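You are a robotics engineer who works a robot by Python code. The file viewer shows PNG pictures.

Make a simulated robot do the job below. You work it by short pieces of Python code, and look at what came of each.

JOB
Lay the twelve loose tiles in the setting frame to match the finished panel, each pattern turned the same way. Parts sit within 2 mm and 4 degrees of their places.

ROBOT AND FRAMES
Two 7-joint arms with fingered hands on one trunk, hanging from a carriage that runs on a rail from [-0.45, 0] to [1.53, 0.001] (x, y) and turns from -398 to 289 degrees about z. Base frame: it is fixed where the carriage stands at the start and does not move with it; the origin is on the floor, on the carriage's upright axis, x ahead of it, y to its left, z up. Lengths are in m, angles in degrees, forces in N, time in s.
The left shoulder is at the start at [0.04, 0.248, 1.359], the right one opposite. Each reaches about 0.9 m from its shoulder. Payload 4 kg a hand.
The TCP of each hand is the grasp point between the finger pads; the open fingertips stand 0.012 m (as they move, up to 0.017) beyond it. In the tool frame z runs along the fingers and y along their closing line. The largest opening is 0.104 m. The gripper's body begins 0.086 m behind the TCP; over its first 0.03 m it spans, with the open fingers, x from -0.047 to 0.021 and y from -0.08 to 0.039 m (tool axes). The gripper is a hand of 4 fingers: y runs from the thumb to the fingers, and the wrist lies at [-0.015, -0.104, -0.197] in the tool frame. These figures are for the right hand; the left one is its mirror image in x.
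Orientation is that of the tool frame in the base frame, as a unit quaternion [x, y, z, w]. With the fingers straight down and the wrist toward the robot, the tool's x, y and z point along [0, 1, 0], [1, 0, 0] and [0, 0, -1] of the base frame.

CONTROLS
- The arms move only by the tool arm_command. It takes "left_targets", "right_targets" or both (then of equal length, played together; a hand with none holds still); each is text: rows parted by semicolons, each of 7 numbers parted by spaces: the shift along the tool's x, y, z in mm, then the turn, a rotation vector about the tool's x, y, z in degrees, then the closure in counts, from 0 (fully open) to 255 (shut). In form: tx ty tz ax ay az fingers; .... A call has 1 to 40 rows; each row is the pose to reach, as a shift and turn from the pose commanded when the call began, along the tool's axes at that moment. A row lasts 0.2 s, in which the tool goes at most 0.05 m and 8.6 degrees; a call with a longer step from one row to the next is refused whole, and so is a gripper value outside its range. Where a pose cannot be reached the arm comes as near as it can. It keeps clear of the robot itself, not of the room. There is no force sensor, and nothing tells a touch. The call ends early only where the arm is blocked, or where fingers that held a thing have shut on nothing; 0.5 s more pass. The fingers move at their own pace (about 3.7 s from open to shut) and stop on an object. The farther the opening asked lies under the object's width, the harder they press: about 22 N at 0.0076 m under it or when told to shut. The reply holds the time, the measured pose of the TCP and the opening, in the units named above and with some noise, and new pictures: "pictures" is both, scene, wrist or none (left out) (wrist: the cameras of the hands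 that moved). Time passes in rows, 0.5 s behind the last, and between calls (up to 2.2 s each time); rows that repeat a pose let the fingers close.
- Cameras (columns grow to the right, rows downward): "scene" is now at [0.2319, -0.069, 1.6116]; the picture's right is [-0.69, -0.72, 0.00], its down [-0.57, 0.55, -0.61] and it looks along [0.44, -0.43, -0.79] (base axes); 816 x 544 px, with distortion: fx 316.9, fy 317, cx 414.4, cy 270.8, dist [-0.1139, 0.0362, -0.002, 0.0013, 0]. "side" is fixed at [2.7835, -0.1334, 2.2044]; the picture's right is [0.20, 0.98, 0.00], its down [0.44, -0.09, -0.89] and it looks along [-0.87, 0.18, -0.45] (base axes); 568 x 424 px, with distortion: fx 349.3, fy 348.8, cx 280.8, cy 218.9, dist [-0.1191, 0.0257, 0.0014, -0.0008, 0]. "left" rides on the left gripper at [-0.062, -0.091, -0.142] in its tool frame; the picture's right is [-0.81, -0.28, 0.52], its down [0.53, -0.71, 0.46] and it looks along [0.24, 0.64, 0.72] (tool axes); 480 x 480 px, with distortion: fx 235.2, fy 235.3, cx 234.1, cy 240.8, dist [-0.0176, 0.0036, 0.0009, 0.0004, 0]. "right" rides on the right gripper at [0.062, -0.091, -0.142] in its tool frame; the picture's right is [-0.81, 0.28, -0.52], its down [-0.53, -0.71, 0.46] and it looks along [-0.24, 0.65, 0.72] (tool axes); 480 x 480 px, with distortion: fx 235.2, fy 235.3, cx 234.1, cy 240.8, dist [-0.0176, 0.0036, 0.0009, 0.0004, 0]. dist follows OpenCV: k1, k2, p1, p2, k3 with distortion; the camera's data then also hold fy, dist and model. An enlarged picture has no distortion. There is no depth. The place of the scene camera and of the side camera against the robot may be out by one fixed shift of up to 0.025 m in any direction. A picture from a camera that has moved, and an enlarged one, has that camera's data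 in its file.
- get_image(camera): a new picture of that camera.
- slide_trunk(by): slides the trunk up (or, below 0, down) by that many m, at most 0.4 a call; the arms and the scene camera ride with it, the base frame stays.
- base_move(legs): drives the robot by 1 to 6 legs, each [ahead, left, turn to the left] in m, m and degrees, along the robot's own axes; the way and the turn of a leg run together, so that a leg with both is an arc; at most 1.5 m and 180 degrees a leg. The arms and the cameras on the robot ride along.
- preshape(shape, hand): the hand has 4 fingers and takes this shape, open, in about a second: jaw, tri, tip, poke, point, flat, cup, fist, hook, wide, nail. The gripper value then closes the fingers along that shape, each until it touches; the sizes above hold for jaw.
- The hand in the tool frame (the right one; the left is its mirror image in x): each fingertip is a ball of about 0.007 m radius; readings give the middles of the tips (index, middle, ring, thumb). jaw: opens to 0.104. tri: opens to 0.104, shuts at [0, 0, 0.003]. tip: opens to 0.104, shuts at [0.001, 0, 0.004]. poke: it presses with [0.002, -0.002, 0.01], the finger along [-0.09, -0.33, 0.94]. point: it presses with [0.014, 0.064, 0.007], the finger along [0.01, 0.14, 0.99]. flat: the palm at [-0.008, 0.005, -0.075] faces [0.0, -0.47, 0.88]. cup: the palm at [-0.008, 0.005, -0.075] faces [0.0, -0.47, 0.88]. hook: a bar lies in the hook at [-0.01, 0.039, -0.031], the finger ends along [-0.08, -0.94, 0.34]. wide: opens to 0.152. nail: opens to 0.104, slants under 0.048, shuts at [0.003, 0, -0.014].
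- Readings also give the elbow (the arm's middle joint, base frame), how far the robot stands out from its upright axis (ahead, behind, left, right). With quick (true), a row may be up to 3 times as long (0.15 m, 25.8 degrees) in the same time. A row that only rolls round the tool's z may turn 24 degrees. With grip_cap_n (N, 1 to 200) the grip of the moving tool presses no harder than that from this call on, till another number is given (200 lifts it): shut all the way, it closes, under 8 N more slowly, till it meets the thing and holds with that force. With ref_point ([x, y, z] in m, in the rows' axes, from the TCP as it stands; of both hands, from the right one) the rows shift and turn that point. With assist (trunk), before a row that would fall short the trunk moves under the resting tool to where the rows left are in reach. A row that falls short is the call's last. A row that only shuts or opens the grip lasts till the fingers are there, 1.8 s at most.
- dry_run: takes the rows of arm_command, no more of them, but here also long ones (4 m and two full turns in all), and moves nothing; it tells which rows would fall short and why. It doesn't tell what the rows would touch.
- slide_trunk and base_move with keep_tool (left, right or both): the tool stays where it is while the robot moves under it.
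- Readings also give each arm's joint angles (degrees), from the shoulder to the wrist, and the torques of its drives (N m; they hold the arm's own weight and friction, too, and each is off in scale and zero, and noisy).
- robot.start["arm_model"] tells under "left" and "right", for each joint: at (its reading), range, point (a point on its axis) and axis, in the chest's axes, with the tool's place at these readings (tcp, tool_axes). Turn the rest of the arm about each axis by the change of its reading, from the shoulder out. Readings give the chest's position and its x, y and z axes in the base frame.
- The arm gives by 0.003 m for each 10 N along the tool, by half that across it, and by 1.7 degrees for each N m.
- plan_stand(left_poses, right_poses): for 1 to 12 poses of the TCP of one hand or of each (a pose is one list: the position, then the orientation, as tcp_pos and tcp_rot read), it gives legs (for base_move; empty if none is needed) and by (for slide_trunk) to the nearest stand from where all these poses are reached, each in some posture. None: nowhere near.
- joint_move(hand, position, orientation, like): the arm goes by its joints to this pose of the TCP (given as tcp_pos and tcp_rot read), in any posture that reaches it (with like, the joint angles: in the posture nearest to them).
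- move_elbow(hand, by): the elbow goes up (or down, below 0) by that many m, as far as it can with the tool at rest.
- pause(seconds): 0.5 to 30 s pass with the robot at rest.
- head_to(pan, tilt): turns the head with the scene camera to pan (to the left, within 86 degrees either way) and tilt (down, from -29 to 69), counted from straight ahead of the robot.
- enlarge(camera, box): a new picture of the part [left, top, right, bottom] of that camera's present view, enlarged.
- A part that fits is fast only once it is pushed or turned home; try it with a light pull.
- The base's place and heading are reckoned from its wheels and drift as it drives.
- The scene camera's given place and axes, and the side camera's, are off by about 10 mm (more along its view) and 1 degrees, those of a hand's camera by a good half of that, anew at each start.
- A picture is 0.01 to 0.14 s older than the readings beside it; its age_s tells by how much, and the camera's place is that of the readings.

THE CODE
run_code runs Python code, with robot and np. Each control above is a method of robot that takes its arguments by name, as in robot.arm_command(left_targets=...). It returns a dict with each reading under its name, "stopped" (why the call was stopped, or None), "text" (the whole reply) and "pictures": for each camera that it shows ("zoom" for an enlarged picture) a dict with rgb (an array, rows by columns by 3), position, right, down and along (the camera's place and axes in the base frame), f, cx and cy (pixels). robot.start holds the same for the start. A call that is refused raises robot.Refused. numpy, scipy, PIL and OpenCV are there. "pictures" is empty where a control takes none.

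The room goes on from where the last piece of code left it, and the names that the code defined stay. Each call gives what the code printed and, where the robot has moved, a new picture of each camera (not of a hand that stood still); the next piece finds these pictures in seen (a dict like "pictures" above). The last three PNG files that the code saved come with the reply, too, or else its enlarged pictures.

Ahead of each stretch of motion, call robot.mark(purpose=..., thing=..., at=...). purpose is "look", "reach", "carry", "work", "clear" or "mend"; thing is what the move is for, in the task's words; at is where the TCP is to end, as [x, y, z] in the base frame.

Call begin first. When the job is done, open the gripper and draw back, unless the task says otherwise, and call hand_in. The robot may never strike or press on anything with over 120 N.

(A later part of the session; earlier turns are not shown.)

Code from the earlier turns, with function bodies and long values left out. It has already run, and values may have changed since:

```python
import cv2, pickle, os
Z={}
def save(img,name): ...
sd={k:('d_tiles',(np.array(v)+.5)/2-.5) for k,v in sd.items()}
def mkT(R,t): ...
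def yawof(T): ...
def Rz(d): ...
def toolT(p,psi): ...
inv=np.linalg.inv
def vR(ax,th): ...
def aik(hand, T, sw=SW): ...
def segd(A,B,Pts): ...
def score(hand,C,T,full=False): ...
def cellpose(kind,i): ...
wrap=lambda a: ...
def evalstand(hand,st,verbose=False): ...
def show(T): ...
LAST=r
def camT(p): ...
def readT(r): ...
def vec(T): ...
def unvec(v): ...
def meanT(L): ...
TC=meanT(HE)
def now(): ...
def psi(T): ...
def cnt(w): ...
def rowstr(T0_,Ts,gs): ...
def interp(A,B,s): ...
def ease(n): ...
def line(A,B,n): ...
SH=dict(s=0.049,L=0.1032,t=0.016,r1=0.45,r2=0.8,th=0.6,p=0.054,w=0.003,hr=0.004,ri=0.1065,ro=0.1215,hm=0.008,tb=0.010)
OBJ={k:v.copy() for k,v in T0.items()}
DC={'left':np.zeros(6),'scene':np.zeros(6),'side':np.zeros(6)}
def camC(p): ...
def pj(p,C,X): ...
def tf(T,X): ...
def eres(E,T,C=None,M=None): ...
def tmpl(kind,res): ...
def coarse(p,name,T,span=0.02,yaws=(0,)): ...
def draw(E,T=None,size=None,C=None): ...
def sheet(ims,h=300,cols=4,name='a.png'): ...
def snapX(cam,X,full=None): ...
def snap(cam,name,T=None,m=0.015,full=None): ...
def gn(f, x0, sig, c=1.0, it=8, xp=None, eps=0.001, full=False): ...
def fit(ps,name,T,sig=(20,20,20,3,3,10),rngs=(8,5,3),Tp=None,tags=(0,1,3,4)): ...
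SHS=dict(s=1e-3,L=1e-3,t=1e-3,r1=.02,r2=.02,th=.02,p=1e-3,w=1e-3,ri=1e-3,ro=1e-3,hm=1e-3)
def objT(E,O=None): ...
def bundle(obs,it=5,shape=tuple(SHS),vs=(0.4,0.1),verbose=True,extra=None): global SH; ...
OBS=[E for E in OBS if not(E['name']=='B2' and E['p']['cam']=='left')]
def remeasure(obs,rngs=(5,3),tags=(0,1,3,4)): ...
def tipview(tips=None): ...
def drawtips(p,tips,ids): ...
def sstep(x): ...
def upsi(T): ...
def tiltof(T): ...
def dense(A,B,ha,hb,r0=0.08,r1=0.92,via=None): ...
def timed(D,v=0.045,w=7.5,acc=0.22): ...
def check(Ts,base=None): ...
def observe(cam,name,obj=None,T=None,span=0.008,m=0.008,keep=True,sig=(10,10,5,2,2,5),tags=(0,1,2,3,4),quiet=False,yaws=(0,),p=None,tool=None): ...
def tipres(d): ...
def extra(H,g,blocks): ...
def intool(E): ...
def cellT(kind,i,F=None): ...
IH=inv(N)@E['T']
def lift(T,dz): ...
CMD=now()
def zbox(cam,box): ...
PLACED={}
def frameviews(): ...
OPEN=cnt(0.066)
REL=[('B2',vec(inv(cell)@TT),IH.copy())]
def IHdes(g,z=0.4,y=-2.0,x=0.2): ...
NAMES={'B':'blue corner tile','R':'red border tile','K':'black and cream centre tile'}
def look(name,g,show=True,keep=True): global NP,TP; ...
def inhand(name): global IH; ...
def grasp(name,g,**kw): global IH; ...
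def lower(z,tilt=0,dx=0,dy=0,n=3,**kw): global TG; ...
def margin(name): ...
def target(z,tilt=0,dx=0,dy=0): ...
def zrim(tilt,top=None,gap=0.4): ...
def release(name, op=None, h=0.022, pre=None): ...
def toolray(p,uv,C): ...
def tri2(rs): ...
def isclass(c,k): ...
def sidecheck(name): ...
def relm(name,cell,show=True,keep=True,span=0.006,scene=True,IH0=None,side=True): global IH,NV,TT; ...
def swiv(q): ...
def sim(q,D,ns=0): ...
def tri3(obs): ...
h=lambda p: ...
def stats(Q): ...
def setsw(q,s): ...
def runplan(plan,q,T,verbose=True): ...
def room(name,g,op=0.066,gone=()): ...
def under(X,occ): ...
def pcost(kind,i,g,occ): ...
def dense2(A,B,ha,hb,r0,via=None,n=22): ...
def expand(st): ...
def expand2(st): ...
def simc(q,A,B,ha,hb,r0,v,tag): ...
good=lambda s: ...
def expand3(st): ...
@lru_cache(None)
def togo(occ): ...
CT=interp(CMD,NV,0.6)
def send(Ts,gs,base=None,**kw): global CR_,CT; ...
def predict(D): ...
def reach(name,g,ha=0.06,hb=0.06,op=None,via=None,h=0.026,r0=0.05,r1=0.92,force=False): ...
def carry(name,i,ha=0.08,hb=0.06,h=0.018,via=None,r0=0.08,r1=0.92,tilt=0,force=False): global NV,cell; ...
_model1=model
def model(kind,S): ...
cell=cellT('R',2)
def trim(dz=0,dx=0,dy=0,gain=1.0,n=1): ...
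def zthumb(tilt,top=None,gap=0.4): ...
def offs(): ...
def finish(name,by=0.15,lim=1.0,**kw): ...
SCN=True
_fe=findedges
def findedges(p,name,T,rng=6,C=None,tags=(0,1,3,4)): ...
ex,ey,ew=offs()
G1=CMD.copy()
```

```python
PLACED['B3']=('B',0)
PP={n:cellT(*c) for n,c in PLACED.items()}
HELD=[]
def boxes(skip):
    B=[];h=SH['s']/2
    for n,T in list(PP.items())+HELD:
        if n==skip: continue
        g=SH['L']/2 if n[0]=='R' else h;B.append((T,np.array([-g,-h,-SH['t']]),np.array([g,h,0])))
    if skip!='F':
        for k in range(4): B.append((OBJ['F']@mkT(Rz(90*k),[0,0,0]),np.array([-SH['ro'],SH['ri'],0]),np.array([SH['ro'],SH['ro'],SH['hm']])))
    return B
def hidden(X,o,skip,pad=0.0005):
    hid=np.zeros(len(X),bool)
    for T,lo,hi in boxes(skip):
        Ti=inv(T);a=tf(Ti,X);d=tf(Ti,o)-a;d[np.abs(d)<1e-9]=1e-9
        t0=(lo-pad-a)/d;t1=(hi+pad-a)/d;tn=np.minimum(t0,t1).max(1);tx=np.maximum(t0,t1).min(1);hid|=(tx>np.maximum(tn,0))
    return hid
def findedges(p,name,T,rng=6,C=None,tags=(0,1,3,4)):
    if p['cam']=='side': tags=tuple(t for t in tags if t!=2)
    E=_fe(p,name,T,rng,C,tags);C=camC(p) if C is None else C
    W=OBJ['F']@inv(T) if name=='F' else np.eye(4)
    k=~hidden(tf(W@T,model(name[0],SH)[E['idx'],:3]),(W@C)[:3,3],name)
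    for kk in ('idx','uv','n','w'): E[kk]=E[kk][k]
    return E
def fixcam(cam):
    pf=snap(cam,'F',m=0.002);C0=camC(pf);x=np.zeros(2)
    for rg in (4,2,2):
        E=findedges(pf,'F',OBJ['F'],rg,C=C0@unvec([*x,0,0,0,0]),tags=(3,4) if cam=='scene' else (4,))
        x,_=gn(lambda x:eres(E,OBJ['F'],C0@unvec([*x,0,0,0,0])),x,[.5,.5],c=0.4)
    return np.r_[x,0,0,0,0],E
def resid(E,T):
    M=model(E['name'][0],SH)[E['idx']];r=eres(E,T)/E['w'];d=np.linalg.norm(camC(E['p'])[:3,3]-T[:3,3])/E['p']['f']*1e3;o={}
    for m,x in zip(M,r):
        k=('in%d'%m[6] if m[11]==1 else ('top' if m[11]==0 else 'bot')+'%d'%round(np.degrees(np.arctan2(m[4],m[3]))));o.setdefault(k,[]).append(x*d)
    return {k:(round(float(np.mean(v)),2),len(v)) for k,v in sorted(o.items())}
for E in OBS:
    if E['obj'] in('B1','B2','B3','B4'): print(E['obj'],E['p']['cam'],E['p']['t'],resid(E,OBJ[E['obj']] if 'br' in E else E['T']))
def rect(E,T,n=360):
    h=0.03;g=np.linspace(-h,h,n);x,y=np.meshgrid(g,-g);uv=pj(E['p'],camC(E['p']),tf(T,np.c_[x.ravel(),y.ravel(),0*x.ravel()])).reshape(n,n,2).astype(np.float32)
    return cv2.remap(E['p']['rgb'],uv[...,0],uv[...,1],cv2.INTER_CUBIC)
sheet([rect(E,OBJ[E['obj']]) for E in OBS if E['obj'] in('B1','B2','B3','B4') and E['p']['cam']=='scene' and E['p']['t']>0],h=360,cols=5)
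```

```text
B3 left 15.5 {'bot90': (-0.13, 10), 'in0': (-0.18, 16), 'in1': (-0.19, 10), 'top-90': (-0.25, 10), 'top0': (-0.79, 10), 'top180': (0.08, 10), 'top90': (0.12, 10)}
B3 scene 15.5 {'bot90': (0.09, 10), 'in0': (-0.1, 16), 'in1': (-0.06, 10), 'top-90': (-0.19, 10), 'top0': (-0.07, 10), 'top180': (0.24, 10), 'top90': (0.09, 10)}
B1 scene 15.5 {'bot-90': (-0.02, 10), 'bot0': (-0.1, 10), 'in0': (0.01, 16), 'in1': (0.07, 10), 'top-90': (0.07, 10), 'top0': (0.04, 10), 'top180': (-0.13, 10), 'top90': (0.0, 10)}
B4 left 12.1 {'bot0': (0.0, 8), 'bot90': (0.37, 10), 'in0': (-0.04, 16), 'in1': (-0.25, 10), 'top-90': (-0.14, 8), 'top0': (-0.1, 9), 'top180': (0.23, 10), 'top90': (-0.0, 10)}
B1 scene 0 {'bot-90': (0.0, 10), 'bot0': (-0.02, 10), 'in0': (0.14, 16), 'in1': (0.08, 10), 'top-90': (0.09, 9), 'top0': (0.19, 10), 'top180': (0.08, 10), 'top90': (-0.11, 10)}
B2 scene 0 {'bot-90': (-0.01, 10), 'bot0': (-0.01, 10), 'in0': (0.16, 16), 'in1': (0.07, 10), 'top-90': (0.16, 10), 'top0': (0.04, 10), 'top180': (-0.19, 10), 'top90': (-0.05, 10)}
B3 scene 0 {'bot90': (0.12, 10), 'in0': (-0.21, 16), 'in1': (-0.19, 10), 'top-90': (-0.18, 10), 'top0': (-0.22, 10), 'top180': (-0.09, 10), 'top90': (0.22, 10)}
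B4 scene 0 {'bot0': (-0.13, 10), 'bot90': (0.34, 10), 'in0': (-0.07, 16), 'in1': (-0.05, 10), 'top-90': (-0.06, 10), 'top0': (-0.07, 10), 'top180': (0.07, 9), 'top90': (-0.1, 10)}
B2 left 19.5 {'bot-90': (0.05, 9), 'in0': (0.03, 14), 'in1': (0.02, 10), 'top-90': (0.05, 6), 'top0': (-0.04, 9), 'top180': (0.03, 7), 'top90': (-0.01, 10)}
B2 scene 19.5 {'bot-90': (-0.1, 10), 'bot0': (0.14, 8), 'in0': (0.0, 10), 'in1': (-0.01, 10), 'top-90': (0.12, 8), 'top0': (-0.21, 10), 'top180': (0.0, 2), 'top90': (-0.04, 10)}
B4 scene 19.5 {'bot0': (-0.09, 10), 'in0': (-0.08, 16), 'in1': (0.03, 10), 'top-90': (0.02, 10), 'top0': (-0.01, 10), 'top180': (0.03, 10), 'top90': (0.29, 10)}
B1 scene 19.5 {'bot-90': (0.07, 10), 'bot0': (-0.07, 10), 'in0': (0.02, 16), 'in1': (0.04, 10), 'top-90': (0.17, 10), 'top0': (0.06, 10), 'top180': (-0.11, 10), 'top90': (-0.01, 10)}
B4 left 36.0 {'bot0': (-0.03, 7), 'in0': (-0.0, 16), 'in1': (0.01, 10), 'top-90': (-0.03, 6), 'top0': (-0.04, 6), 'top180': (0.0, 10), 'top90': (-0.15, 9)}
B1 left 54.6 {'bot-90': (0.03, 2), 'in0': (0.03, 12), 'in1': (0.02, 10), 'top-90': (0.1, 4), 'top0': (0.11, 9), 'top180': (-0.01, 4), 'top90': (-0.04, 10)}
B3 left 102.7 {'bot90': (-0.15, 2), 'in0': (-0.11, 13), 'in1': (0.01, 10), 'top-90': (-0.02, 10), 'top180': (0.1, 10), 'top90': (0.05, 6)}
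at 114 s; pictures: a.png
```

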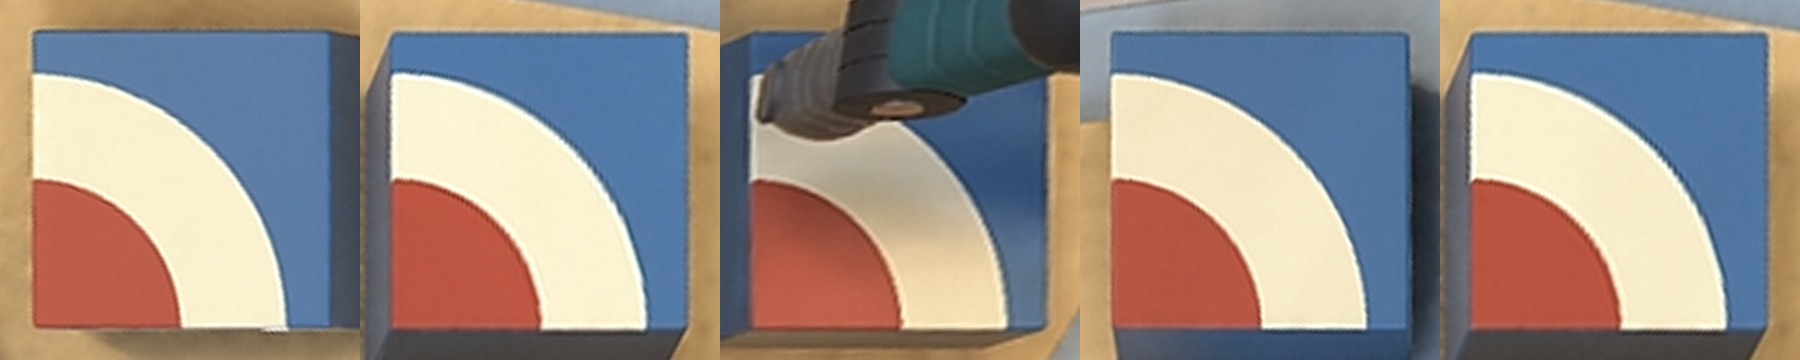

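```python
_model2=model
SH['dz']=0.0002;SHS.update(dz=1e-3,mx=1e-3,my=1e-3,mb=1e-3,mk=1e-3)
_MC3={}
def model(kind,S):
    key=(kind,)+tuple(S.values())
    if key in _MC3: return _MC3[key]
    M=_model2(kind,S).copy()
    if kind!='F':
        M1=_model1(kind,S);k=M[:,11]==0
        if kind!='K': M[k,:2]=M1[k,:2]
        M[k,2]-=S['dz']
    if len(_MC3)>500: _MC3.clear()
    _MC3[key]=M;return M
OBS=[E for E in OBS if not(E['p']['t']>110)]
for E in OBS:
    if E['name']=='F' and E['p']['t']>70 and len(E['idx']):
        k=~hidden(tf(OBJ['F'],model('F',SH)[E['idx'],:3]),camC(E['p'])[:3,3],'F')
        for kk in ('idx','uv','n','w'): E[kk]=E[kk][k]
b,s_=bundle(OBS,4,shape=tuple(SHS),extra=extra,vs=(0.8,0.1))
def sidecal():
    for rg in (3,2):
        Es=[_fe(Z[sd[n][0]],n,OBJ[n],rg) for n in sd]+[_fe(Z['d_frame'],'F',OBJ['F'],rg,tags=(4,))]
        f=lambda x:np.concatenate([eres(E,OBJ[E['name']],camT(E['p'])@unvec(x)) for E in Es])
        DC['side'],s_=gn(f,DC['side'],[20,20,25,1.5,1.5,1.5],c=0.5)
    print(DC['side'],np.std(f(DC['side'])))
sidecal()
PP={n:cellT(*c) for n,c in PLACED.items()}
def survey(names=None,show=True):
    dv={c:fixcam(c)[0] for c in ('scene','side')};print({c:np.round(v[:2],2) for c,v in dv.items()})
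    for n in names or PLACED:
        c=cellT(*PLACED[n]);ps=[]
        for cam in dv:
            p=snap(cam,n,c,0.004 if cam=='scene' else 0.08);p['dv']=dv[cam];ps.append(p)
        T6,Es,_=fit(ps,n,c,sig=(3,3,3,3,3,3),rngs=(5,3,2),tags=(0,1))
        T3,E3,_=fit(ps[:1],n,c,sig=(3,3,.02,.02,.02,3),rngs=(5,3,2),tags=(0,1))
        if len(E3[0]['idx'])>25: PP[n]=T3
        print(n,PLACED[n],'free',np.round(vec(inv(c)@T6),2),'flat',np.round(vec(inv(c)@T3)[[0,1,5]],2),[(len(E['idx']),round(E['rms'],2)) for E in Es+E3])
    if show: save(snap('scene','F',m=0.0)['rgb'],'b.png')
reach('K1',0,via=np.array([0,-0.08,0]),r0=0.08)
print(look('K1',0))
survey()
```

```text
rms 0.220 {'s': 49.616, 'L': 103.917, 't': 13.779, 'r1': 0.509, 'r2': 0.862, 'th': 0.654, 'p': 53.977, 'w': 2.924, 'hr': 3.385, 'ri': 106.777, 'ro': 121.798, 'hm': 7.381, 'tb': 10.0, 'mx': -0.036, 'my': 0.068, 'mb': -0.295, 'mk': -0.059, 'dz': 0.425}
left [-1.66 -0.33 -8.4  -0.28  0.61 -0.36] +- [0.28 0.28 0.45 0.04 0.04 0.04]
scene [18.4  12.08 18.65  0.36  0.08 -0.13] +- [0.55 0.66 0.7  0.04 0.04 0.04]
F [ 0.7107 -0.5356  0.8752] 4.14 [0.22 0.24 0.58 0.03 0.03 0.05]
[-2.9808 22.6099  5.9275 -0.1482 -0.1285  0.6421] 0.25631834143939464
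rows 28 psi -176 -8
predict [-24.  80. -22.  73.  44. -51. 119.] sw 124 {'m': 31, 'j': 4, 'cl': 0.151, 'cam': 0.084, 'e': 0.0001, 'w6': 23}
t 120.3 stopped None pos [ 1.3884 -0.5077  0.9128] psi -8.27 err(tool) [-0.94  0.66 -2.02 -0.15  0.01  0.2 ] w 0.0668
  q [-21.4, 80.8, -26.2, 72.8, 44.9, -50.1, 120.2] elbow [1.261, -0.2419, 1.3694] chest [0.7474, -0.0, 1.4382]
  tips [[-9.4, 40.2, 4.4], [8.0, 41.1, 3.6], [25.3, -6.7, -56.3], [-0.3, -41.5, 3.3]]
K1 left 0.93 45 rms 0.31 d [-0.25  0.31  1.24] dyaw 0.04 n [0.014 0.005]
vs map [ 0.12  0.51  0.38 -0.    0.19  0.1 ] sd [0.2  0.13 0.39 0.24 0.23 0.18] 45 0.41
True
{'scene': array([0.07, 0.01]), 'side': array([0.07, 0.59])}
B2 ('B', 2) free [-0.27  0.01  0.14 -0.15  0.32  0.26] flat [-0.25  0.09  0.2 ] [(66, 0.18), (59, 0.14), (66, 0.18)]
B4 ('B', 1) free [ 0.38 -0.64  0.61  0.47  0.64  0.18] flat [ 0.31 -0.58  0.01] [(66, 0.45), (4, 0.36), (66, 0.25)]
B1 ('B', 3) free [ 0.52  0.14 -0.06 -0.46 -0.02 -0.1 ] flat [0.51 0.12 0.05] [(66, 0.19), (66, 0.16), (66, 0.18)]
R2 ('R', 2) free [0.25 0.37 0.06 0.12 0.2  0.16] flat [0.26 0.41 0.07] [(92, 0.28), (71, 0.18), (92, 0.29)]
R3 ('R', 3) free [ 0.35 -0.25  0.27 -0.46  0.46 -0.1 ] flat [ 0.5  -0.24 -0.11] [(92, 0.2), (41, 0.28), (92, 0.27)]
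B3 ('B', 0) free [-0.28 -0.27  0.89  0.13 -0.27 -0.46] flat [-0.19 -0.53 -0.54] [(65, 0.25), (3, 0.45), (65, 0.25)]
at 120 s; pictures: scene, left, side, a.png, b.png
```

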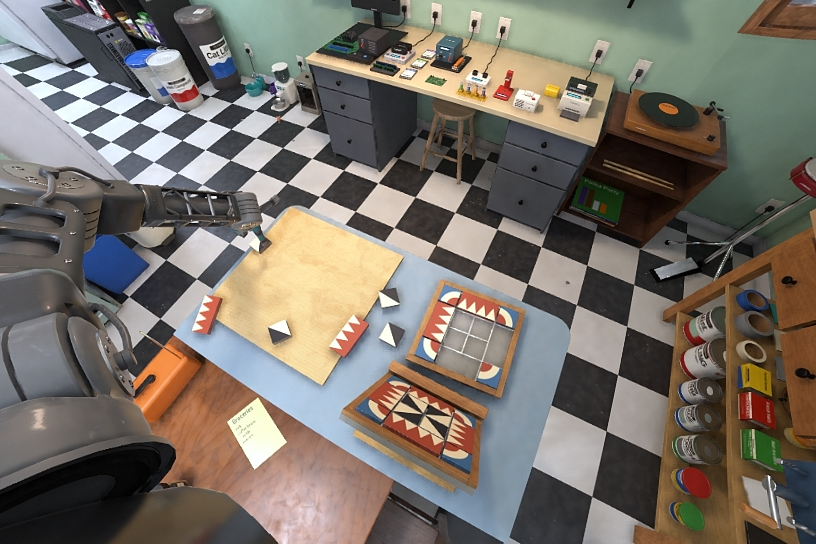

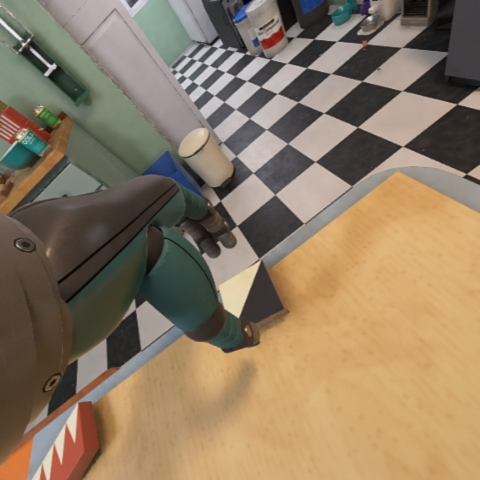

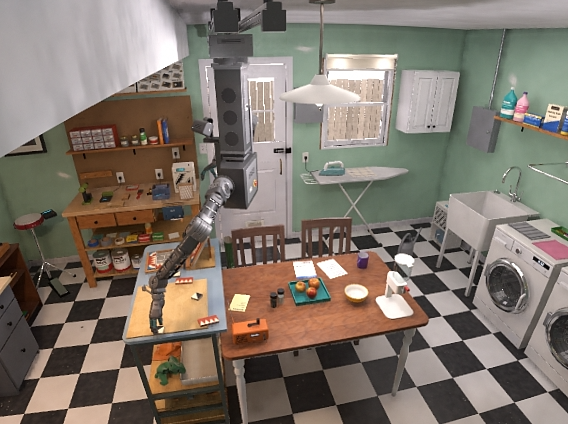

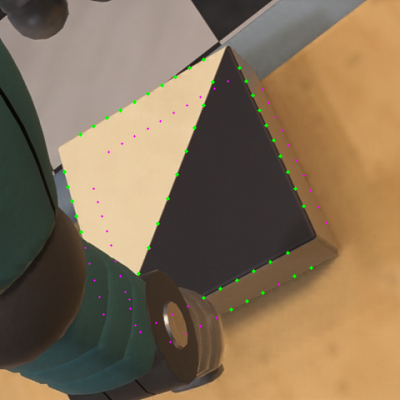

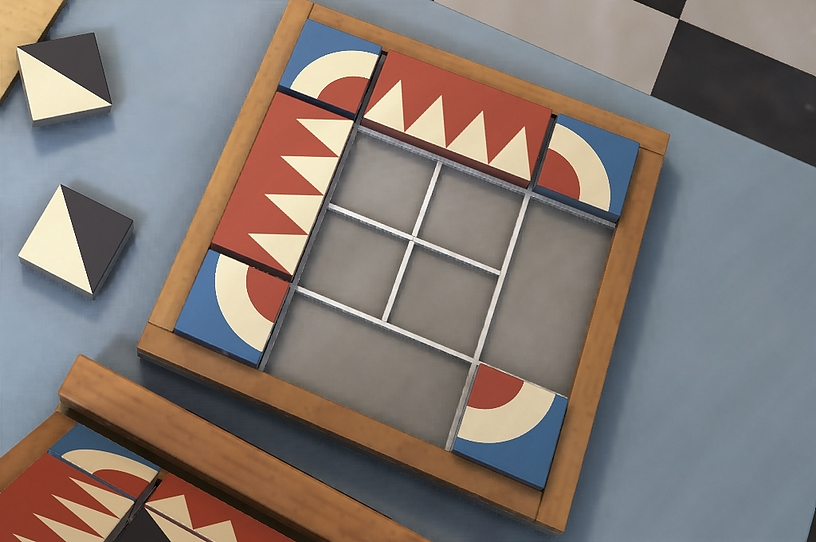

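```python
for k in ('mx','my','mb','mk','dz'): SHS.pop(k)
def frameviews():
    ps=[zbox('left',b) for b in ([0,0,480,480],[150,150,410,410],[200,290,390,480],[290,130,480,320],[290,290,480,480],[60,290,250,480],[170,80,360,270])]
    C0=camC(ps[0]);A=inv(TC@unvec(DC['left']));x=np.zeros(6);Cx=lambda x:C0@A@unvec(x)@inv(A)
    O=dict(PP);O['F']=OBJ['F']
    for pp,rg in ((ps[:1],4),(ps[:1],2),(ps[1:],4),(ps[1:],2)):
        C=Cx(x);Es=[findedges(p,n,T,rg,C=C) for p in pp for n,T in O.items()];Es=[E for E in Es if len(E['idx'])>3]
        def f(x):
            C=Cx(x);return np.concatenate([eres(E,O[E['name']],C)*(1 if E['name']=='F' else 0.6) for E in Es])
        x,s=gn(f,x,(1.5,1.5,1.5,.15,.15,.15),c=0.6,it=5)
    W=Cx(x)@inv(C0);TF=inv(W)@OBJ['F'];print('landmarks',sum(len(E['idx']) for E in Es if E['name']!='F'),'rms %.2f'%np.std(f(x)),end=' ')
    EF=[E for E in Es if E['name']=='F']
    for E in EF: E['T']=TF
    return TF,EF,s
_relm=relm
def relm(name,cell,IH0=None,**kw):
    HELD[:]=[(name,now()@(IH if IH0 is None else IH0))]
    try: return _relm(name,cell,IH0=IH0,**kw)
    finally: HELD[:]=[]
def corners(name):
    h=SH['s']/2;g=SH['L']/2 if name[0]=='R' else h;B=cell[:3,:3]@np.round(cell[:3,:3].T@NV[:3,:3])
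    c=np.array([[a*g,b*h,-SH['t']] for a in(-1,1) for b in(-1,1)]);d=(tf(TT,c)-tf(cell,c))@B*1e3*[1,1,-1];w=np.sign((tf(cell,c)-cell[:3,3])@B)
    for i in np.lexsort((w[:,0],w[:,1])): print('  corner','finger' if w[i,1]>0 else 'thumb ','x%+d'%w[i,0],'off x,y',np.round(d[i,:2],2),'height %.2f'%d[i,2])
    return d,w
grasp('K1',0,x=0.2,y=-2.5,z=0.6)
carry('K1',2,via=np.array([0,-0.08,0]),tilt=-10,h=0.023)
relm('K1',cell);corners('K1');
```

```text
t 123.3 stopped None pos [ 1.3884 -0.5059  0.8842] psi -7.73 err(tool) [ 0.48  0.29  1.16 -0.22 -0.11 -0.25] w 0.0453
  q [-16.3, 74.1, -26.7, 67.4, 40.7, -50.9, 116.9] elbow [1.2513, -0.233, 1.3334] chest [0.7474, -0.0, 1.4382]
  tips [[-7.6, 28.1, 4.7], [9.3, 28.4, 2.9], [25.2, -6.6, -62.5], [0.8, -33.3, 2.5]]
in tool [-3.9   1.88  0.17] normal [0.64 0.93] yaw -0.02 11 0.05
rows 28 psi -8 -176
predict [ 37.  38. -59.  77.  70. -53. -41.] sw 67 {'m': 40, 'j': 4, 'cl': 0.195, 'cam': 0.185, 'e': 0.0001, 'w6': 38}
t 129.4 stopped None pos [ 0.738  -0.5643  0.9118] psi -175.91 err(tool) [-0.25  1.85  0.24 -0.1  -0.08  0.06] w 0.045
  q [36.0, 37.2, -57.4, 76.8, 69.4, -53.2, -41.2] elbow [1.069, -0.3495, 1.2299] chest [0.7474, -0.0, 1.4383]
  tips [[-8.9, 27.9, 3.3], [9.3, 28.2, 4.4], [25.3, -4.1, -64.3], [0.8, -33.3, 2.5]]
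landmarks 608 rms 0.27 frame pts 207 vision-reading [ 0.58 -1.15 -0.33  0.11  0.02  0.07] sd [0.05 0.04 0.07 0.04 0.05 0.02] scene [ 0.11 -0.03] 119 side [0.16 0.66] 69
hand only  [ 7.36 -6.54 23.89  1.09 14.67  2.39]
tile-cell  [ 9.02 -5.9  21.05  3.99 10.64  1.42] sd [0.35 0.1  0.38 0.66 0.95 0.32] [(26, 0.37), (12, 0.72), (28, 0.6)]
in tool [-10.13   8.5    0.84] normal [-3.26  1.63] yaw 1.93  off in tool axes [ -5.67   5.6  -22.27]
  corner thumb  x-1 off x,y [-5.68  7.35] height 24.10
  corner thumb  x+1 off x,y [-5.82  6.45] height 27.65
  corner finger x-1 off x,y [-4.15  6.49] height 15.00
  corner finger x+1 off x,y [-4.28  5.59] height 18.54
at 129 s; pictures: scene, left, side, g.png, a.png
```

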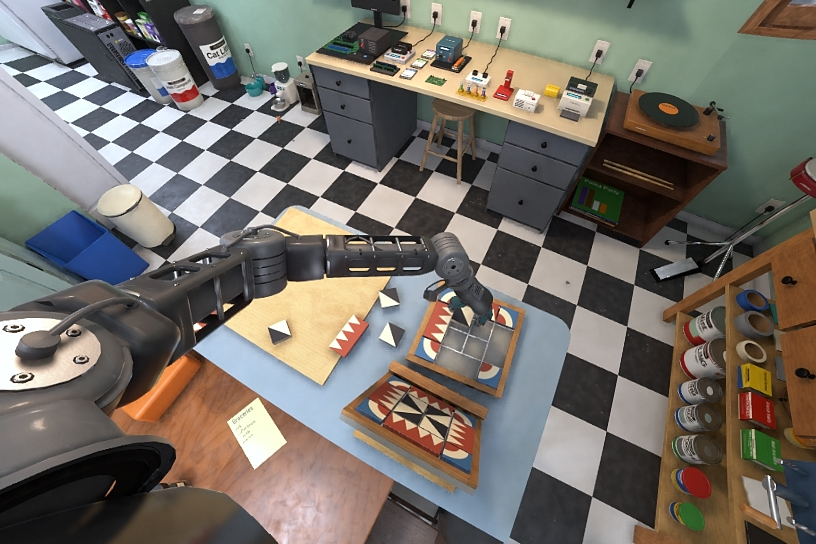

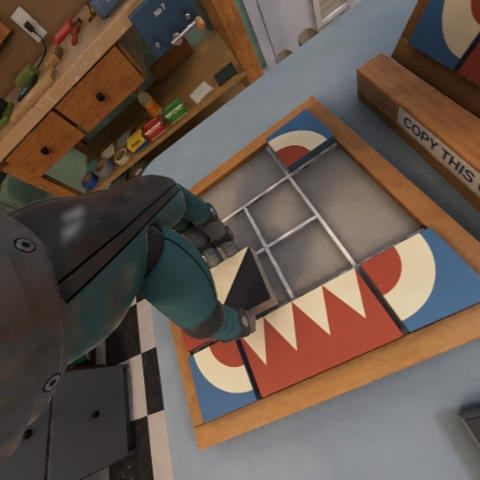

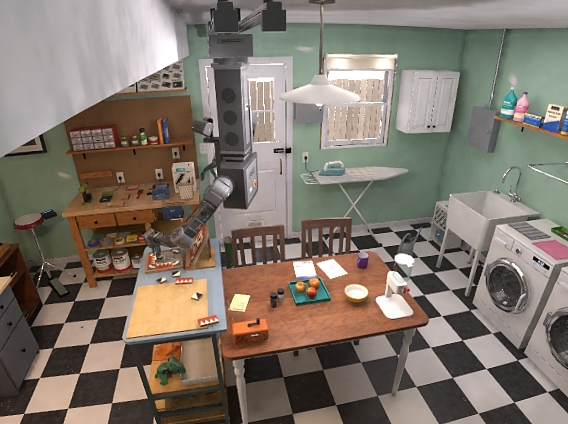

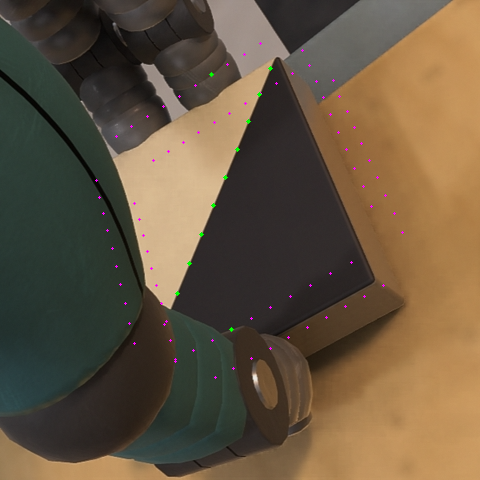

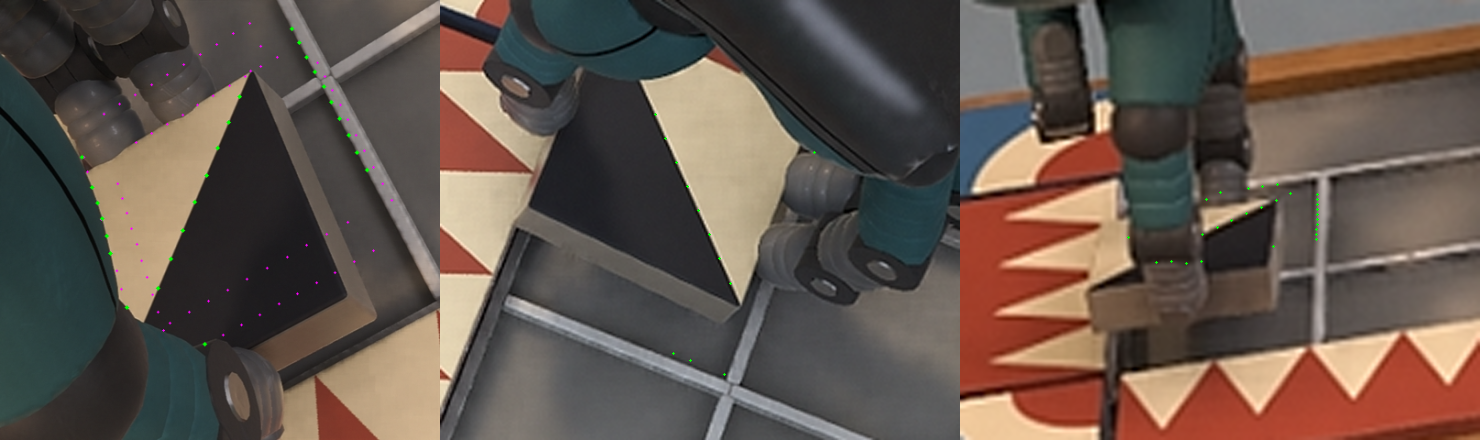

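```python
_coarse=coarse
def coarse(p,name,T,span=0.02,yaws=(0,)):
    if name[0]!='K': return _coarse(p,name,T,span,yaws)
    C=camC(p);M=model('K',SH);M=M[M[:,11]<2];img=cv2.GaussianBlur(p['rgb'].astype(np.float32),(0,0),2.0)
    gx=cv2.Sobel(img,-1,1,0)/8;gy=cv2.Sobel(img,-1,0,1)/8;X=tf(T,M[:,:3]);uv=pj(p,C,X);t=pj(p,C,X+1e-4*M[:,3:6]@T[:3,:3].T)-uv;t/=np.linalg.norm(t,axis=1,keepdims=True);nl=np.c_[t[:,1],-t[:,0]]
    H_,W_=img.shape[:2];best=(-1,0,0)
    for dx in np.arange(-span,span+1e-9,0.0004):
        for dy in np.arange(-span,span+1e-9,0.0004):
            q=pj(p,C,X+T[:3,:2]@[dx,dy]);u=np.clip(np.round(q).astype(int),0,[W_-1,H_-1]);v=np.clip(np.round(q+6*nl).astype(int),0,[W_-1,H_-1])
            g=np.linalg.norm(gx[u[:,1],u[:,0]]*nl[:,:1]+gy[u[:,1],u[:,0]]*nl[:,1:],axis=1)
            s_=(np.sqrt(np.minimum(g,16))/4*isclass(img[v[:,1],v[:,0]],M[:,6])).mean()
            if s_>best[0]: best=(s_,dx,dy)
    return T@mkT(np.eye(3),[best[1],best[2],0]),best[0]
OBS=[E for E in OBS if not(E['name']=='K1' and E['p']['t']>121)]
IH=IHdes(0,x=0.2,y=-2.8,z=0.6)
relm('K1',cell,span=0.003);corners('K1');
```

```text
landmarks 607 rms 0.27 frame pts 211 vision-reading [ 0.58 -1.15 -0.32  0.11  0.02  0.07] sd [0.05 0.04 0.07 0.04 0.05 0.02] scene [ 0.11 -0.03] 123 side [0.16 0.66] 69
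hand only  [-2.13  4.79 23.9   1.15  9.78 -0.36]
tile-cell  [-1.88  4.97 23.28  1.24  9.45 -0.47] sd [0.13 0.09 0.22 0.4  0.25 0.21] [(36, 0.4), (47, 0.52), (40, 0.22)]
in tool [ 0.73 -2.64  0.46] normal [-0.7   0.38] yaw -0.25  off in tool axes [  5.19  -5.54 -22.64]
  corner thumb  x-1 off x,y [ 5.45 -4.05] height 27.03
  corner thumb  x+1 off x,y [ 5.43 -3.56] height 28.07
  corner finger x-1 off x,y [ 5.13 -4.73] height 18.88
  corner finger x+1 off x,y [ 5.12 -4.24] height 19.92
at 129 s; pictures: a.png
```

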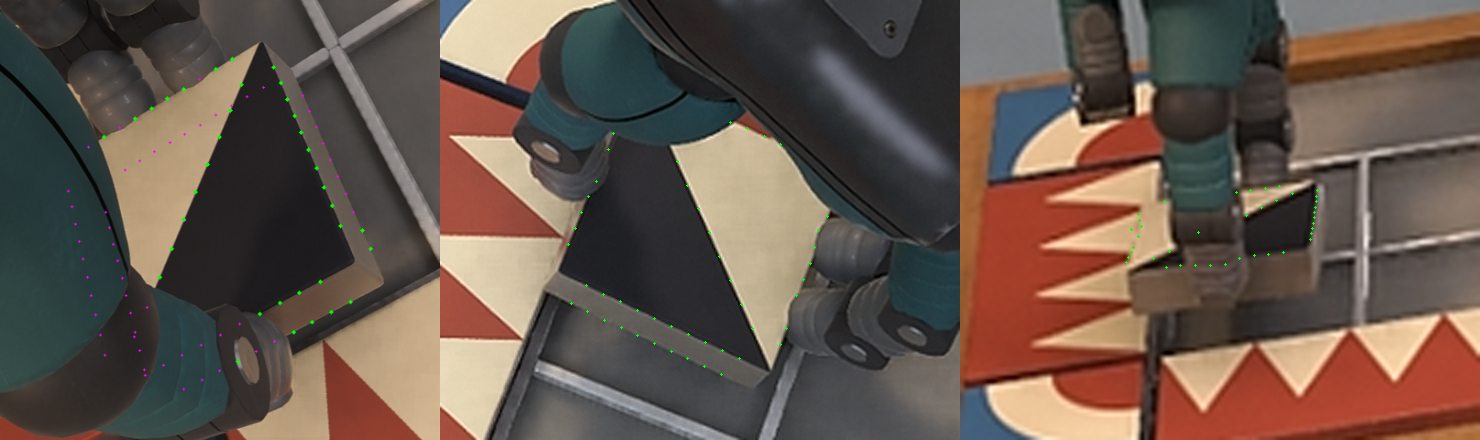

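```python
lower(9.2,-10,dy=0.6,n=4);G1=CMD.copy()
relm('K1',cell,span=0.0015);corners('K1');print('arm miss',np.round(vec(inv(G1)@NV),2),'thumb limit',zthumb(-10,SH['t']*1e3))
```

```text
aim [ 2.51  0.    9.03  0.   10.   -0.  ]
t 130.4 stopped None pos [ 0.7346 -0.5595  0.8986] psi -175.76 err(tool) [-0.61 -0.41 -0.42 -0.17  0.1   0.16] w 0.045
  q [35.8, 35.3, -57.8, 74.1, 69.5, -52.9, -41.7] elbow [1.0538, -0.3482, 1.221] chest [0.7474, 0.0001, 1.4382]
  tips [[-8.9, 27.9, 3.3], [9.3, 28.2, 4.4], [25.3, -4.1, -64.3], [0.8, -33.3, 2.5]]
landmarks 615 rms 0.27 frame pts 203 vision-reading [0.13 0.29 0.51 0.08 0.01 0.06] sd [0.04 0.03 0.05 0.04 0.05 0.02] scene [ 0.04 -0.08] 126 side [0.16 0.67] 69
hand only  [ 2.   -0.79  9.96 -0.13 10.41 -0.11]
tile-cell  [ 2.41 -0.56  8.86 -0.28  9.82 -0.29] sd [0.14 0.08 0.24 0.32 0.26 0.2 ] [(38, 0.51), (46, 0.37), (42, 0.28)]
in tool [ 0.64 -2.6   0.56] normal [-0.34  0.3 ] yaw -0.35  off in tool axes [-0.66  0.91 -9.13]
  corner thumb  x-1 off x,y [-0.49  0.31] height 13.42
  corner thumb  x+1 off x,y [-0.49  0.53] height 13.16
  corner finger x-1 off x,y [-0.76 -0.42] height 4.96
  corner finger x+1 off x,y [-0.76 -0.2 ] height 4.70
arm miss [-0.48 -0.13  0.09 -0.09  0.11  0.22] thumb limit 6.012751229253776
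at 130 s; pictures: scene, left, side, a.png
```

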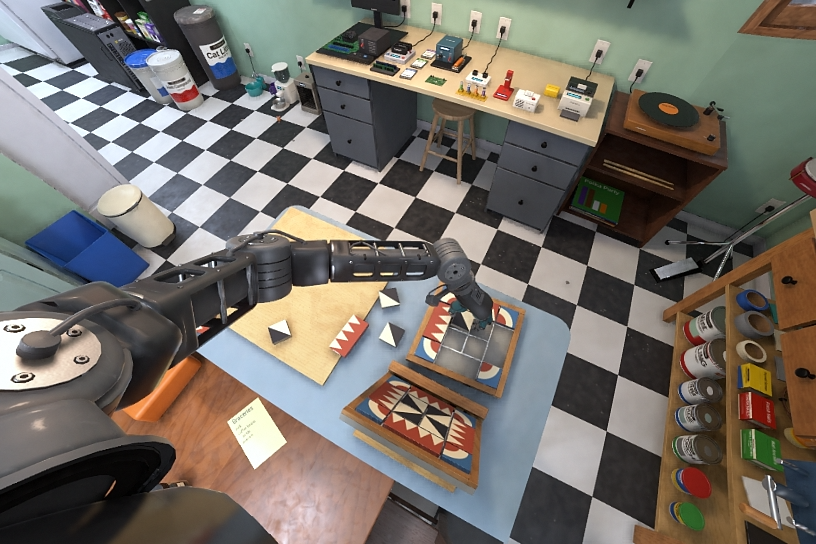

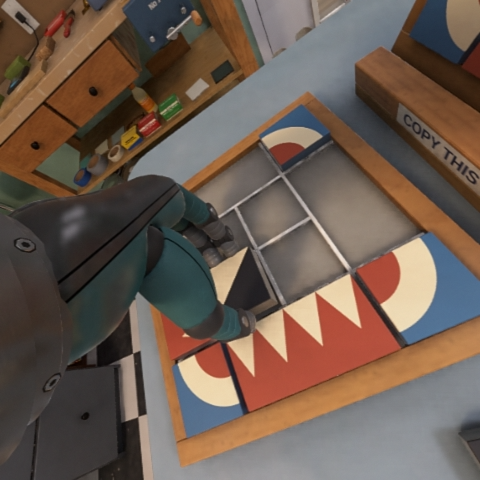

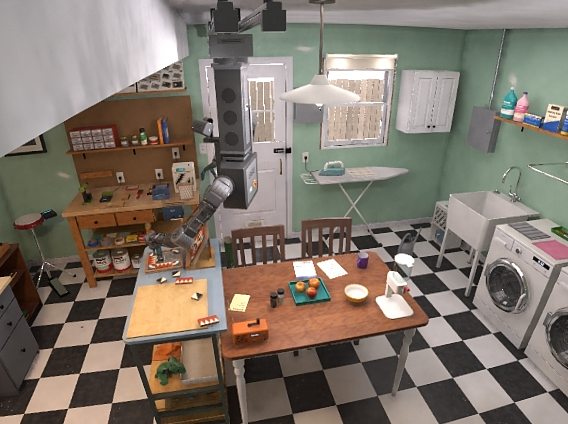

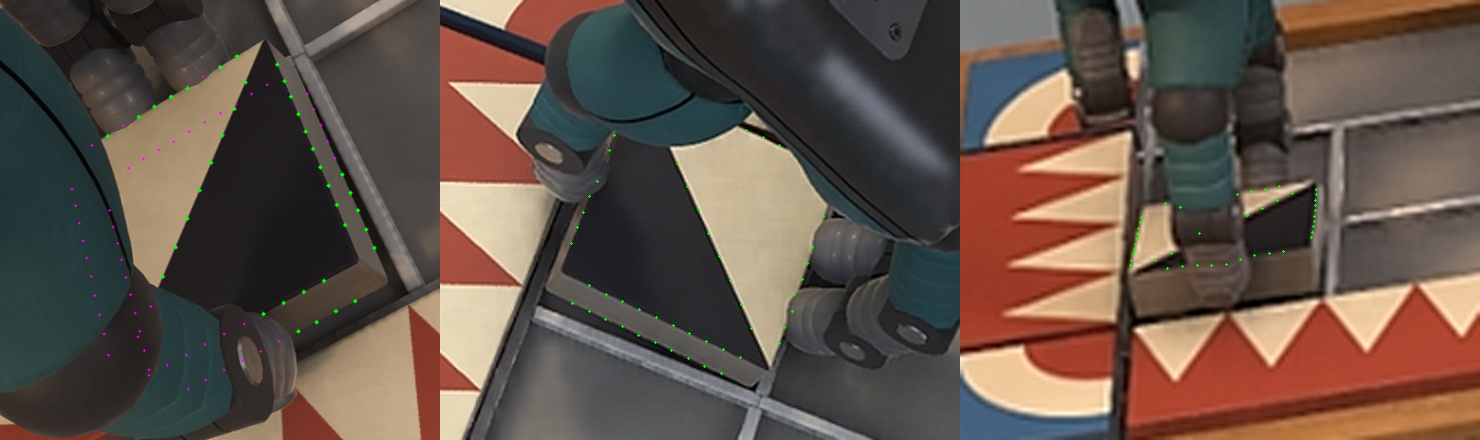

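```python
def release(name,op=None,h=0.022,pre=None):
    T1=TT.copy();B=NV.copy();R1=cell[:3,:3]@np.round(cell[:3,:3].T@B[:3,:3]);G=B;Ts=[];gs=[]
    if pre is not None:
        e=(R1[:,0]*pre[0]+R1[:,1]*pre[1])/1e3;e[2]=pre[2]/1e3;R=Rz(pre[3]);c=TT[:3,3];D=mkT(R,c+e-R@c);G=D@B;T1=D@T1
        Ts=([lift(G,-e[2]*0.85)] if pre[2]<-0.8 else [])+[G,G,G];gs=[255]*len(Ts)
    robot.mark(purpose='clear',thing=NAMES[name[0]],at=[float(x) for x in lift(G,h)[:3,3]])
    r=send(Ts+[G,lift(G,h*.2),lift(G,h*.65),lift(G,h)],gs+[OPEN if op is None else cnt(op)]*4,base=B)
    relm(name,cell,IH0=inv(now())@cell,scene=SCN,span=0.003)
    m=np.array([0,0,-SH['t']]);d=R1.T@(tf(TT,m)-tf(T1,m))*1e3;print('release shift of underside (tool axes)',np.round(d,2));REL.append((name,d))
    v=vec(inv(cell)@TT);ok=abs(v[2])<0.9 and np.abs(v[3:5]).max()<1.5;print('SEATED' if ok else 'NOT SEATED');return ok
ok=release('K1',pre=(0.65,0.4,-2.4,0.3));corners('K1');
```

```text
t 133.0 stopped None pos [ 0.7339 -0.562   0.919 ] psi -175.29 err(tool) [ 1.6   0.06 -1.45  0.01  0.12 -0.23] w 0.0659
  q [37.3, 37.3, -58.8, 77.2, 69.9, -54.0, -38.8] elbow [1.0655, -0.3547, 1.2305] chest [0.7464, -0.0001, 1.4401]
  tips [[-9.2, 40.0, 4.4], [9.4, 40.3, 3.7], [24.6, -6.8, -55.2], [0.3, -40.7, 2.7]]
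landmarks 667 rms 0.26 frame pts 221 vision-reading [-0.35 -0.55  1.03 -0.02 -0.12  0.03] sd [0.05 0.05 0.06 0.05 0.05 0.02] scene [ 0.06 -0.05] 123 side [0.16 0.66] 69
hand only  [ 0.37  0.07  0.63 -0.43  0.89  0.  ]
tile-cell  [ 0.46  0.16  0.35 -0.17  0.73  0.  ] sd [0.08 0.08 0.24 0.3  0.32 0.15] [(43, 0.29), (60, 0.45), (45, 0.32)]
in tool [-0.24  0.24 29.09] normal [-0.39 -8.76] yaw -0.53  off in tool axes [ 0.15  0.4  -0.42]
release shift of underside (tool axes) [ 0.1  -0.17  6.31]
SEATED
  corner thumb  x-1 off x,y [0.12 0.29] height 0.74
  corner thumb  x+1 off x,y [0.12 0.28] height 0.59
  corner finger x-1 off x,y [0.12 0.28] height 0.11
  corner finger x+1 off x,y [0.12 0.28] height -0.04
at 133 s; pictures: scene, left, side, a.png
```

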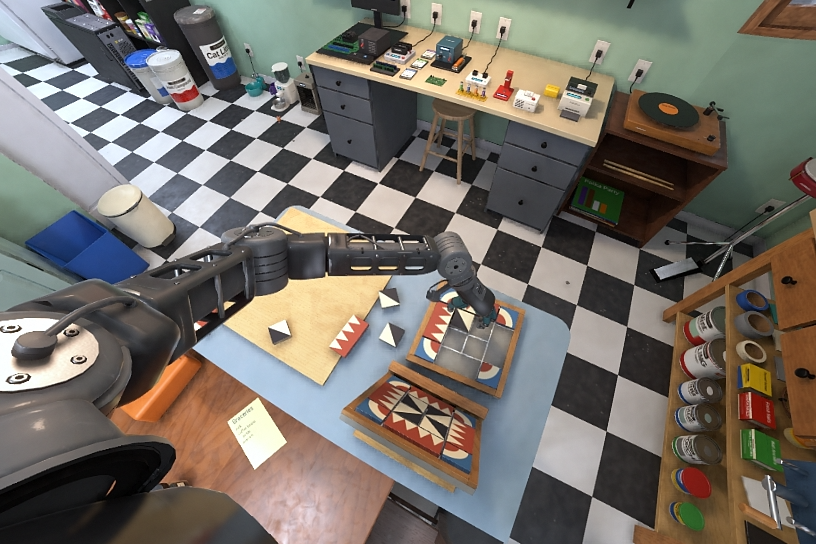

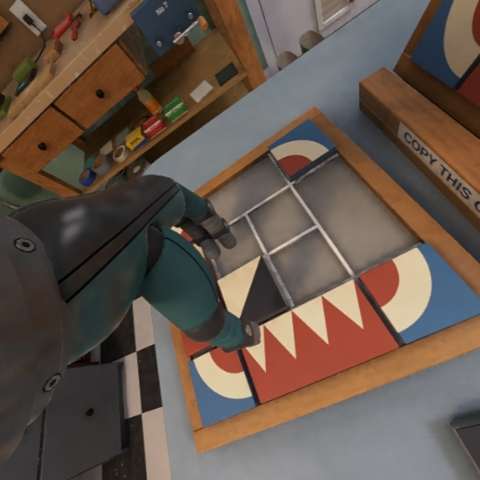

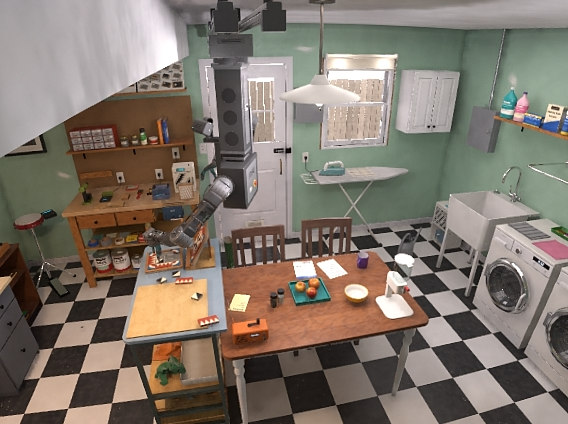

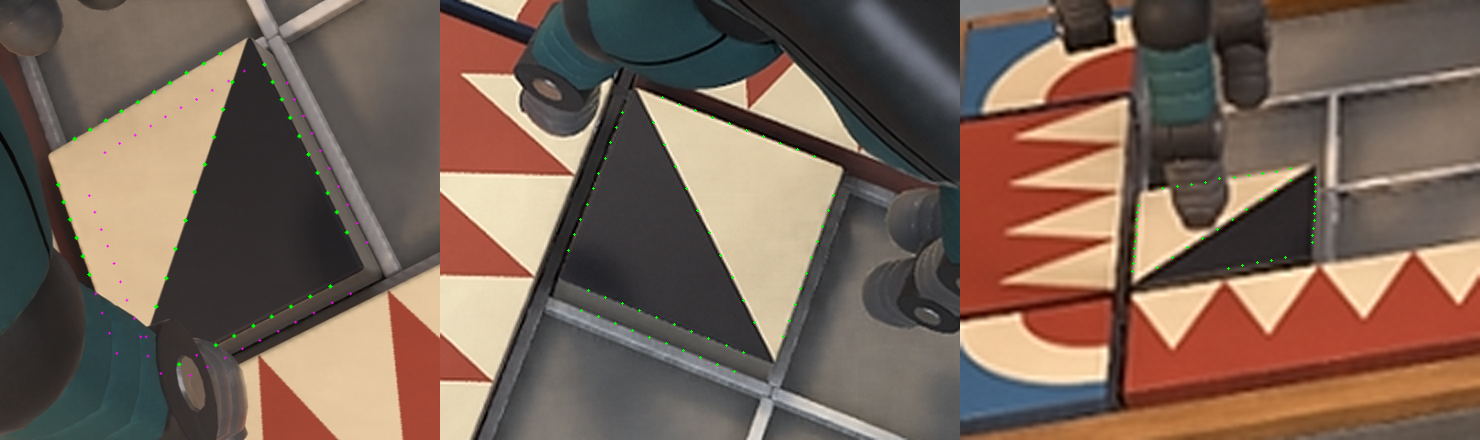

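```python
def placed(name,c):
    PLACED[name]=c;v=vec(inv(cellT(*c))@TT);PP[name]=cellT(*c)@unvec([v[0],v[1],0,0,0,v[5]])
placed('K1',('K',2))
q=np.array(LAST['left_joint angles']);N=CT.copy()
for g,i in ((90,1),(270,3),(180,0)):
    G=OBJ['K2']@inv(IHdes(g))
    for v in (0.0,0.08,0.16):
        for r0 in (0.05,0.35):
            Q=sim(q,dense(N,G,.06,.09,r0,via=np.array([0,-v,0]))[::7]);s1=stats(Q)
            cell=cellT('K',i);NV=cell@inv(IHdes(g));P_=target(20,-10)@inv(IHdes(g))
            Q2=sim(Q[-1][0],dense(G,P_,.08,.06,.08,1-r0,via=np.array([0,-v,0]))[::7]);s2=stats(Q2)
            print(g,v,r0,np.round(Q[-1][0]),swiv(Q[-1][0]),s1['m'],s1['j'],s1['e'],'|',swiv(Q2[-1][0]),s2['m'],s2['j'],s2['e'],s2['cl'])
G=OBJ['R1']@inv(IHdes(270))
for v in (0.0,0.08,0.16):
    for r0 in (0.05,0.35):
        Q=sim(q,dense(N,G,.06,.09,r0,via=np.array([0,-v,0]))[::7]);print('R1',v,r0,np.round(Q[-1][0]),swiv(Q[-1][0]),stats(Q))
```

```text
90 0.0 0.05 [-35.  83. -42. 120.  -1. -71. 157.] 146 11 4 0.0001 | 64 12 4 0.0001 0.088
90 0.0 0.35 [ -6.  85. -72. 120.   0. -71. 160.] 150 11 7 0.0001 | 67 11 7 0.0001 0.155
90 0.08 0.05 [-35.  83. -41. 120.  -1. -71. 156.] 145 14 7 0.0001 | 64 14 7 0.0001 0.116
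90 0.08 0.35 [-11.  85. -67. 120.  -0. -71. 160.] 149 12 7 0.0001 | 66 12 7 0.0001 0.157
90 0.16 0.05 [-37.  82. -40. 120.  -1. -71. 156.] 145 14 7 0.0001 | 64 15 7 0.0001 0.141
90 0.16 0.35 [-17.  84. -61. 120.  -0. -71. 159.] 148 12 7 0.0001 | 66 12 7 0.0001 0.161
270 0.0 0.05 [  -1.   89.  -66.   93.  140.  -45. -146.] 147 23 5 0.0001 | 65 23 5 0.0001 0.165
270 0.0 0.35 [   3.   89.  -70.   93.  140.  -45. -146.] 147 23 5 0.0001 | 65 23 5 0.0001 0.165
270 0.08 0.05 [  -5.   89.  -62.   93.  140.  -45. -146.] 147 23 5 0.0001 | 65 23 5 0.0001 0.166
270 0.08 0.35 [  -2.   89.  -65.   93.  140.  -45. -146.] 147 23 5 0.0001 | 65 23 5 0.0001 0.165
270 0.16 0.05 [  -8.   89.  -59.   93.  140.  -45. -146.] 147 23 5 0.0001 | 66 23 5 0.0001 0.166
270 0.16 0.35 [  -7.   89.  -60.   93.  140.  -45. -146.] 147 23 5 0.0001 | 66 23 5 0.0001 0.166
180 0.0 0.05 [ -34.   34.   10.  106.   26. -110.  166.] 61 0 6 0.0244 | 73 0 6 0.0033 0.037
180 0.0 0.35 [ -36.   40.    6.  106.   33. -108.  171.] 69 0 7 0.0302 | 60 0 7 0.0003 0.069
180 0.08 0.05 [ -35.   35.    9.  106.   28. -110.  168.] 64 0 6 0.0268 | 74 0 6 0.0035 0.08
180 0.08 0.35 [ -36.   40.    6.  106.   33. -107.  172.] 69 0 7 0.0162 | 62 0 7 0.0002 0.086
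180 0.16 0.05 [ -35.   37.    8.  106.   30. -109.  169.] 65 0 6 0.0279 | 74 0 6 0.0035 0.12
180 0.16 0.35 [ -36.   40.    6.  106.   33. -107.  172.] 70 0 7 0.0078 | 64 0 7 0.0001 0.11
R1 0.0 0.05 [  78.  107. -147.  102.   24.  -48.  172.] 148 {'m': 0, 'j': 3, 'cl': 0.117, 'cam': 0.076, 'e': 0.0869, 'w6': 47}
R1 0.0 0.35 [  78.  107. -147.  102.   24.  -48.  172.] 148 {'m': 0, 'j': 3, 'cl': 0.194, 'cam': 0.165, 'e': 0.0869, 'w6': 10}
R1 0.08 0.05 [  78.  107. -147.  102.   24.  -48.  172.] 148 {'m': 0, 'j': 3, 'cl': 0.145, 'cam': 0.114, 'e': 0.0869, 'w6': 46}
R1 0.08 0.35 [  78.  107. -147.  102.   24.  -48.  172.] 148 {'m': 0, 'j': 3, 'cl': 0.194, 'cam': 0.187, 'e': 0.0869, 'w6': 9}
R1 0.16 0.05 [  78.  107. -147.  102.   24.  -48.  172.] 148 {'m': 0, 'j': 3, 'cl': 0.176, 'cam': 0.153, 'e': 0.0868, 'w6': 46}
R1 0.16 0.35 [  78.  107. -147.  102.   24.  -48.  172.] 148 {'m': 0, 'j': 3, 'cl': 0.194, 'cam': 0.187, 'e': 0.0868, 'w6': 10}
at 133 s; pictures: none, as the robot has not moved
```

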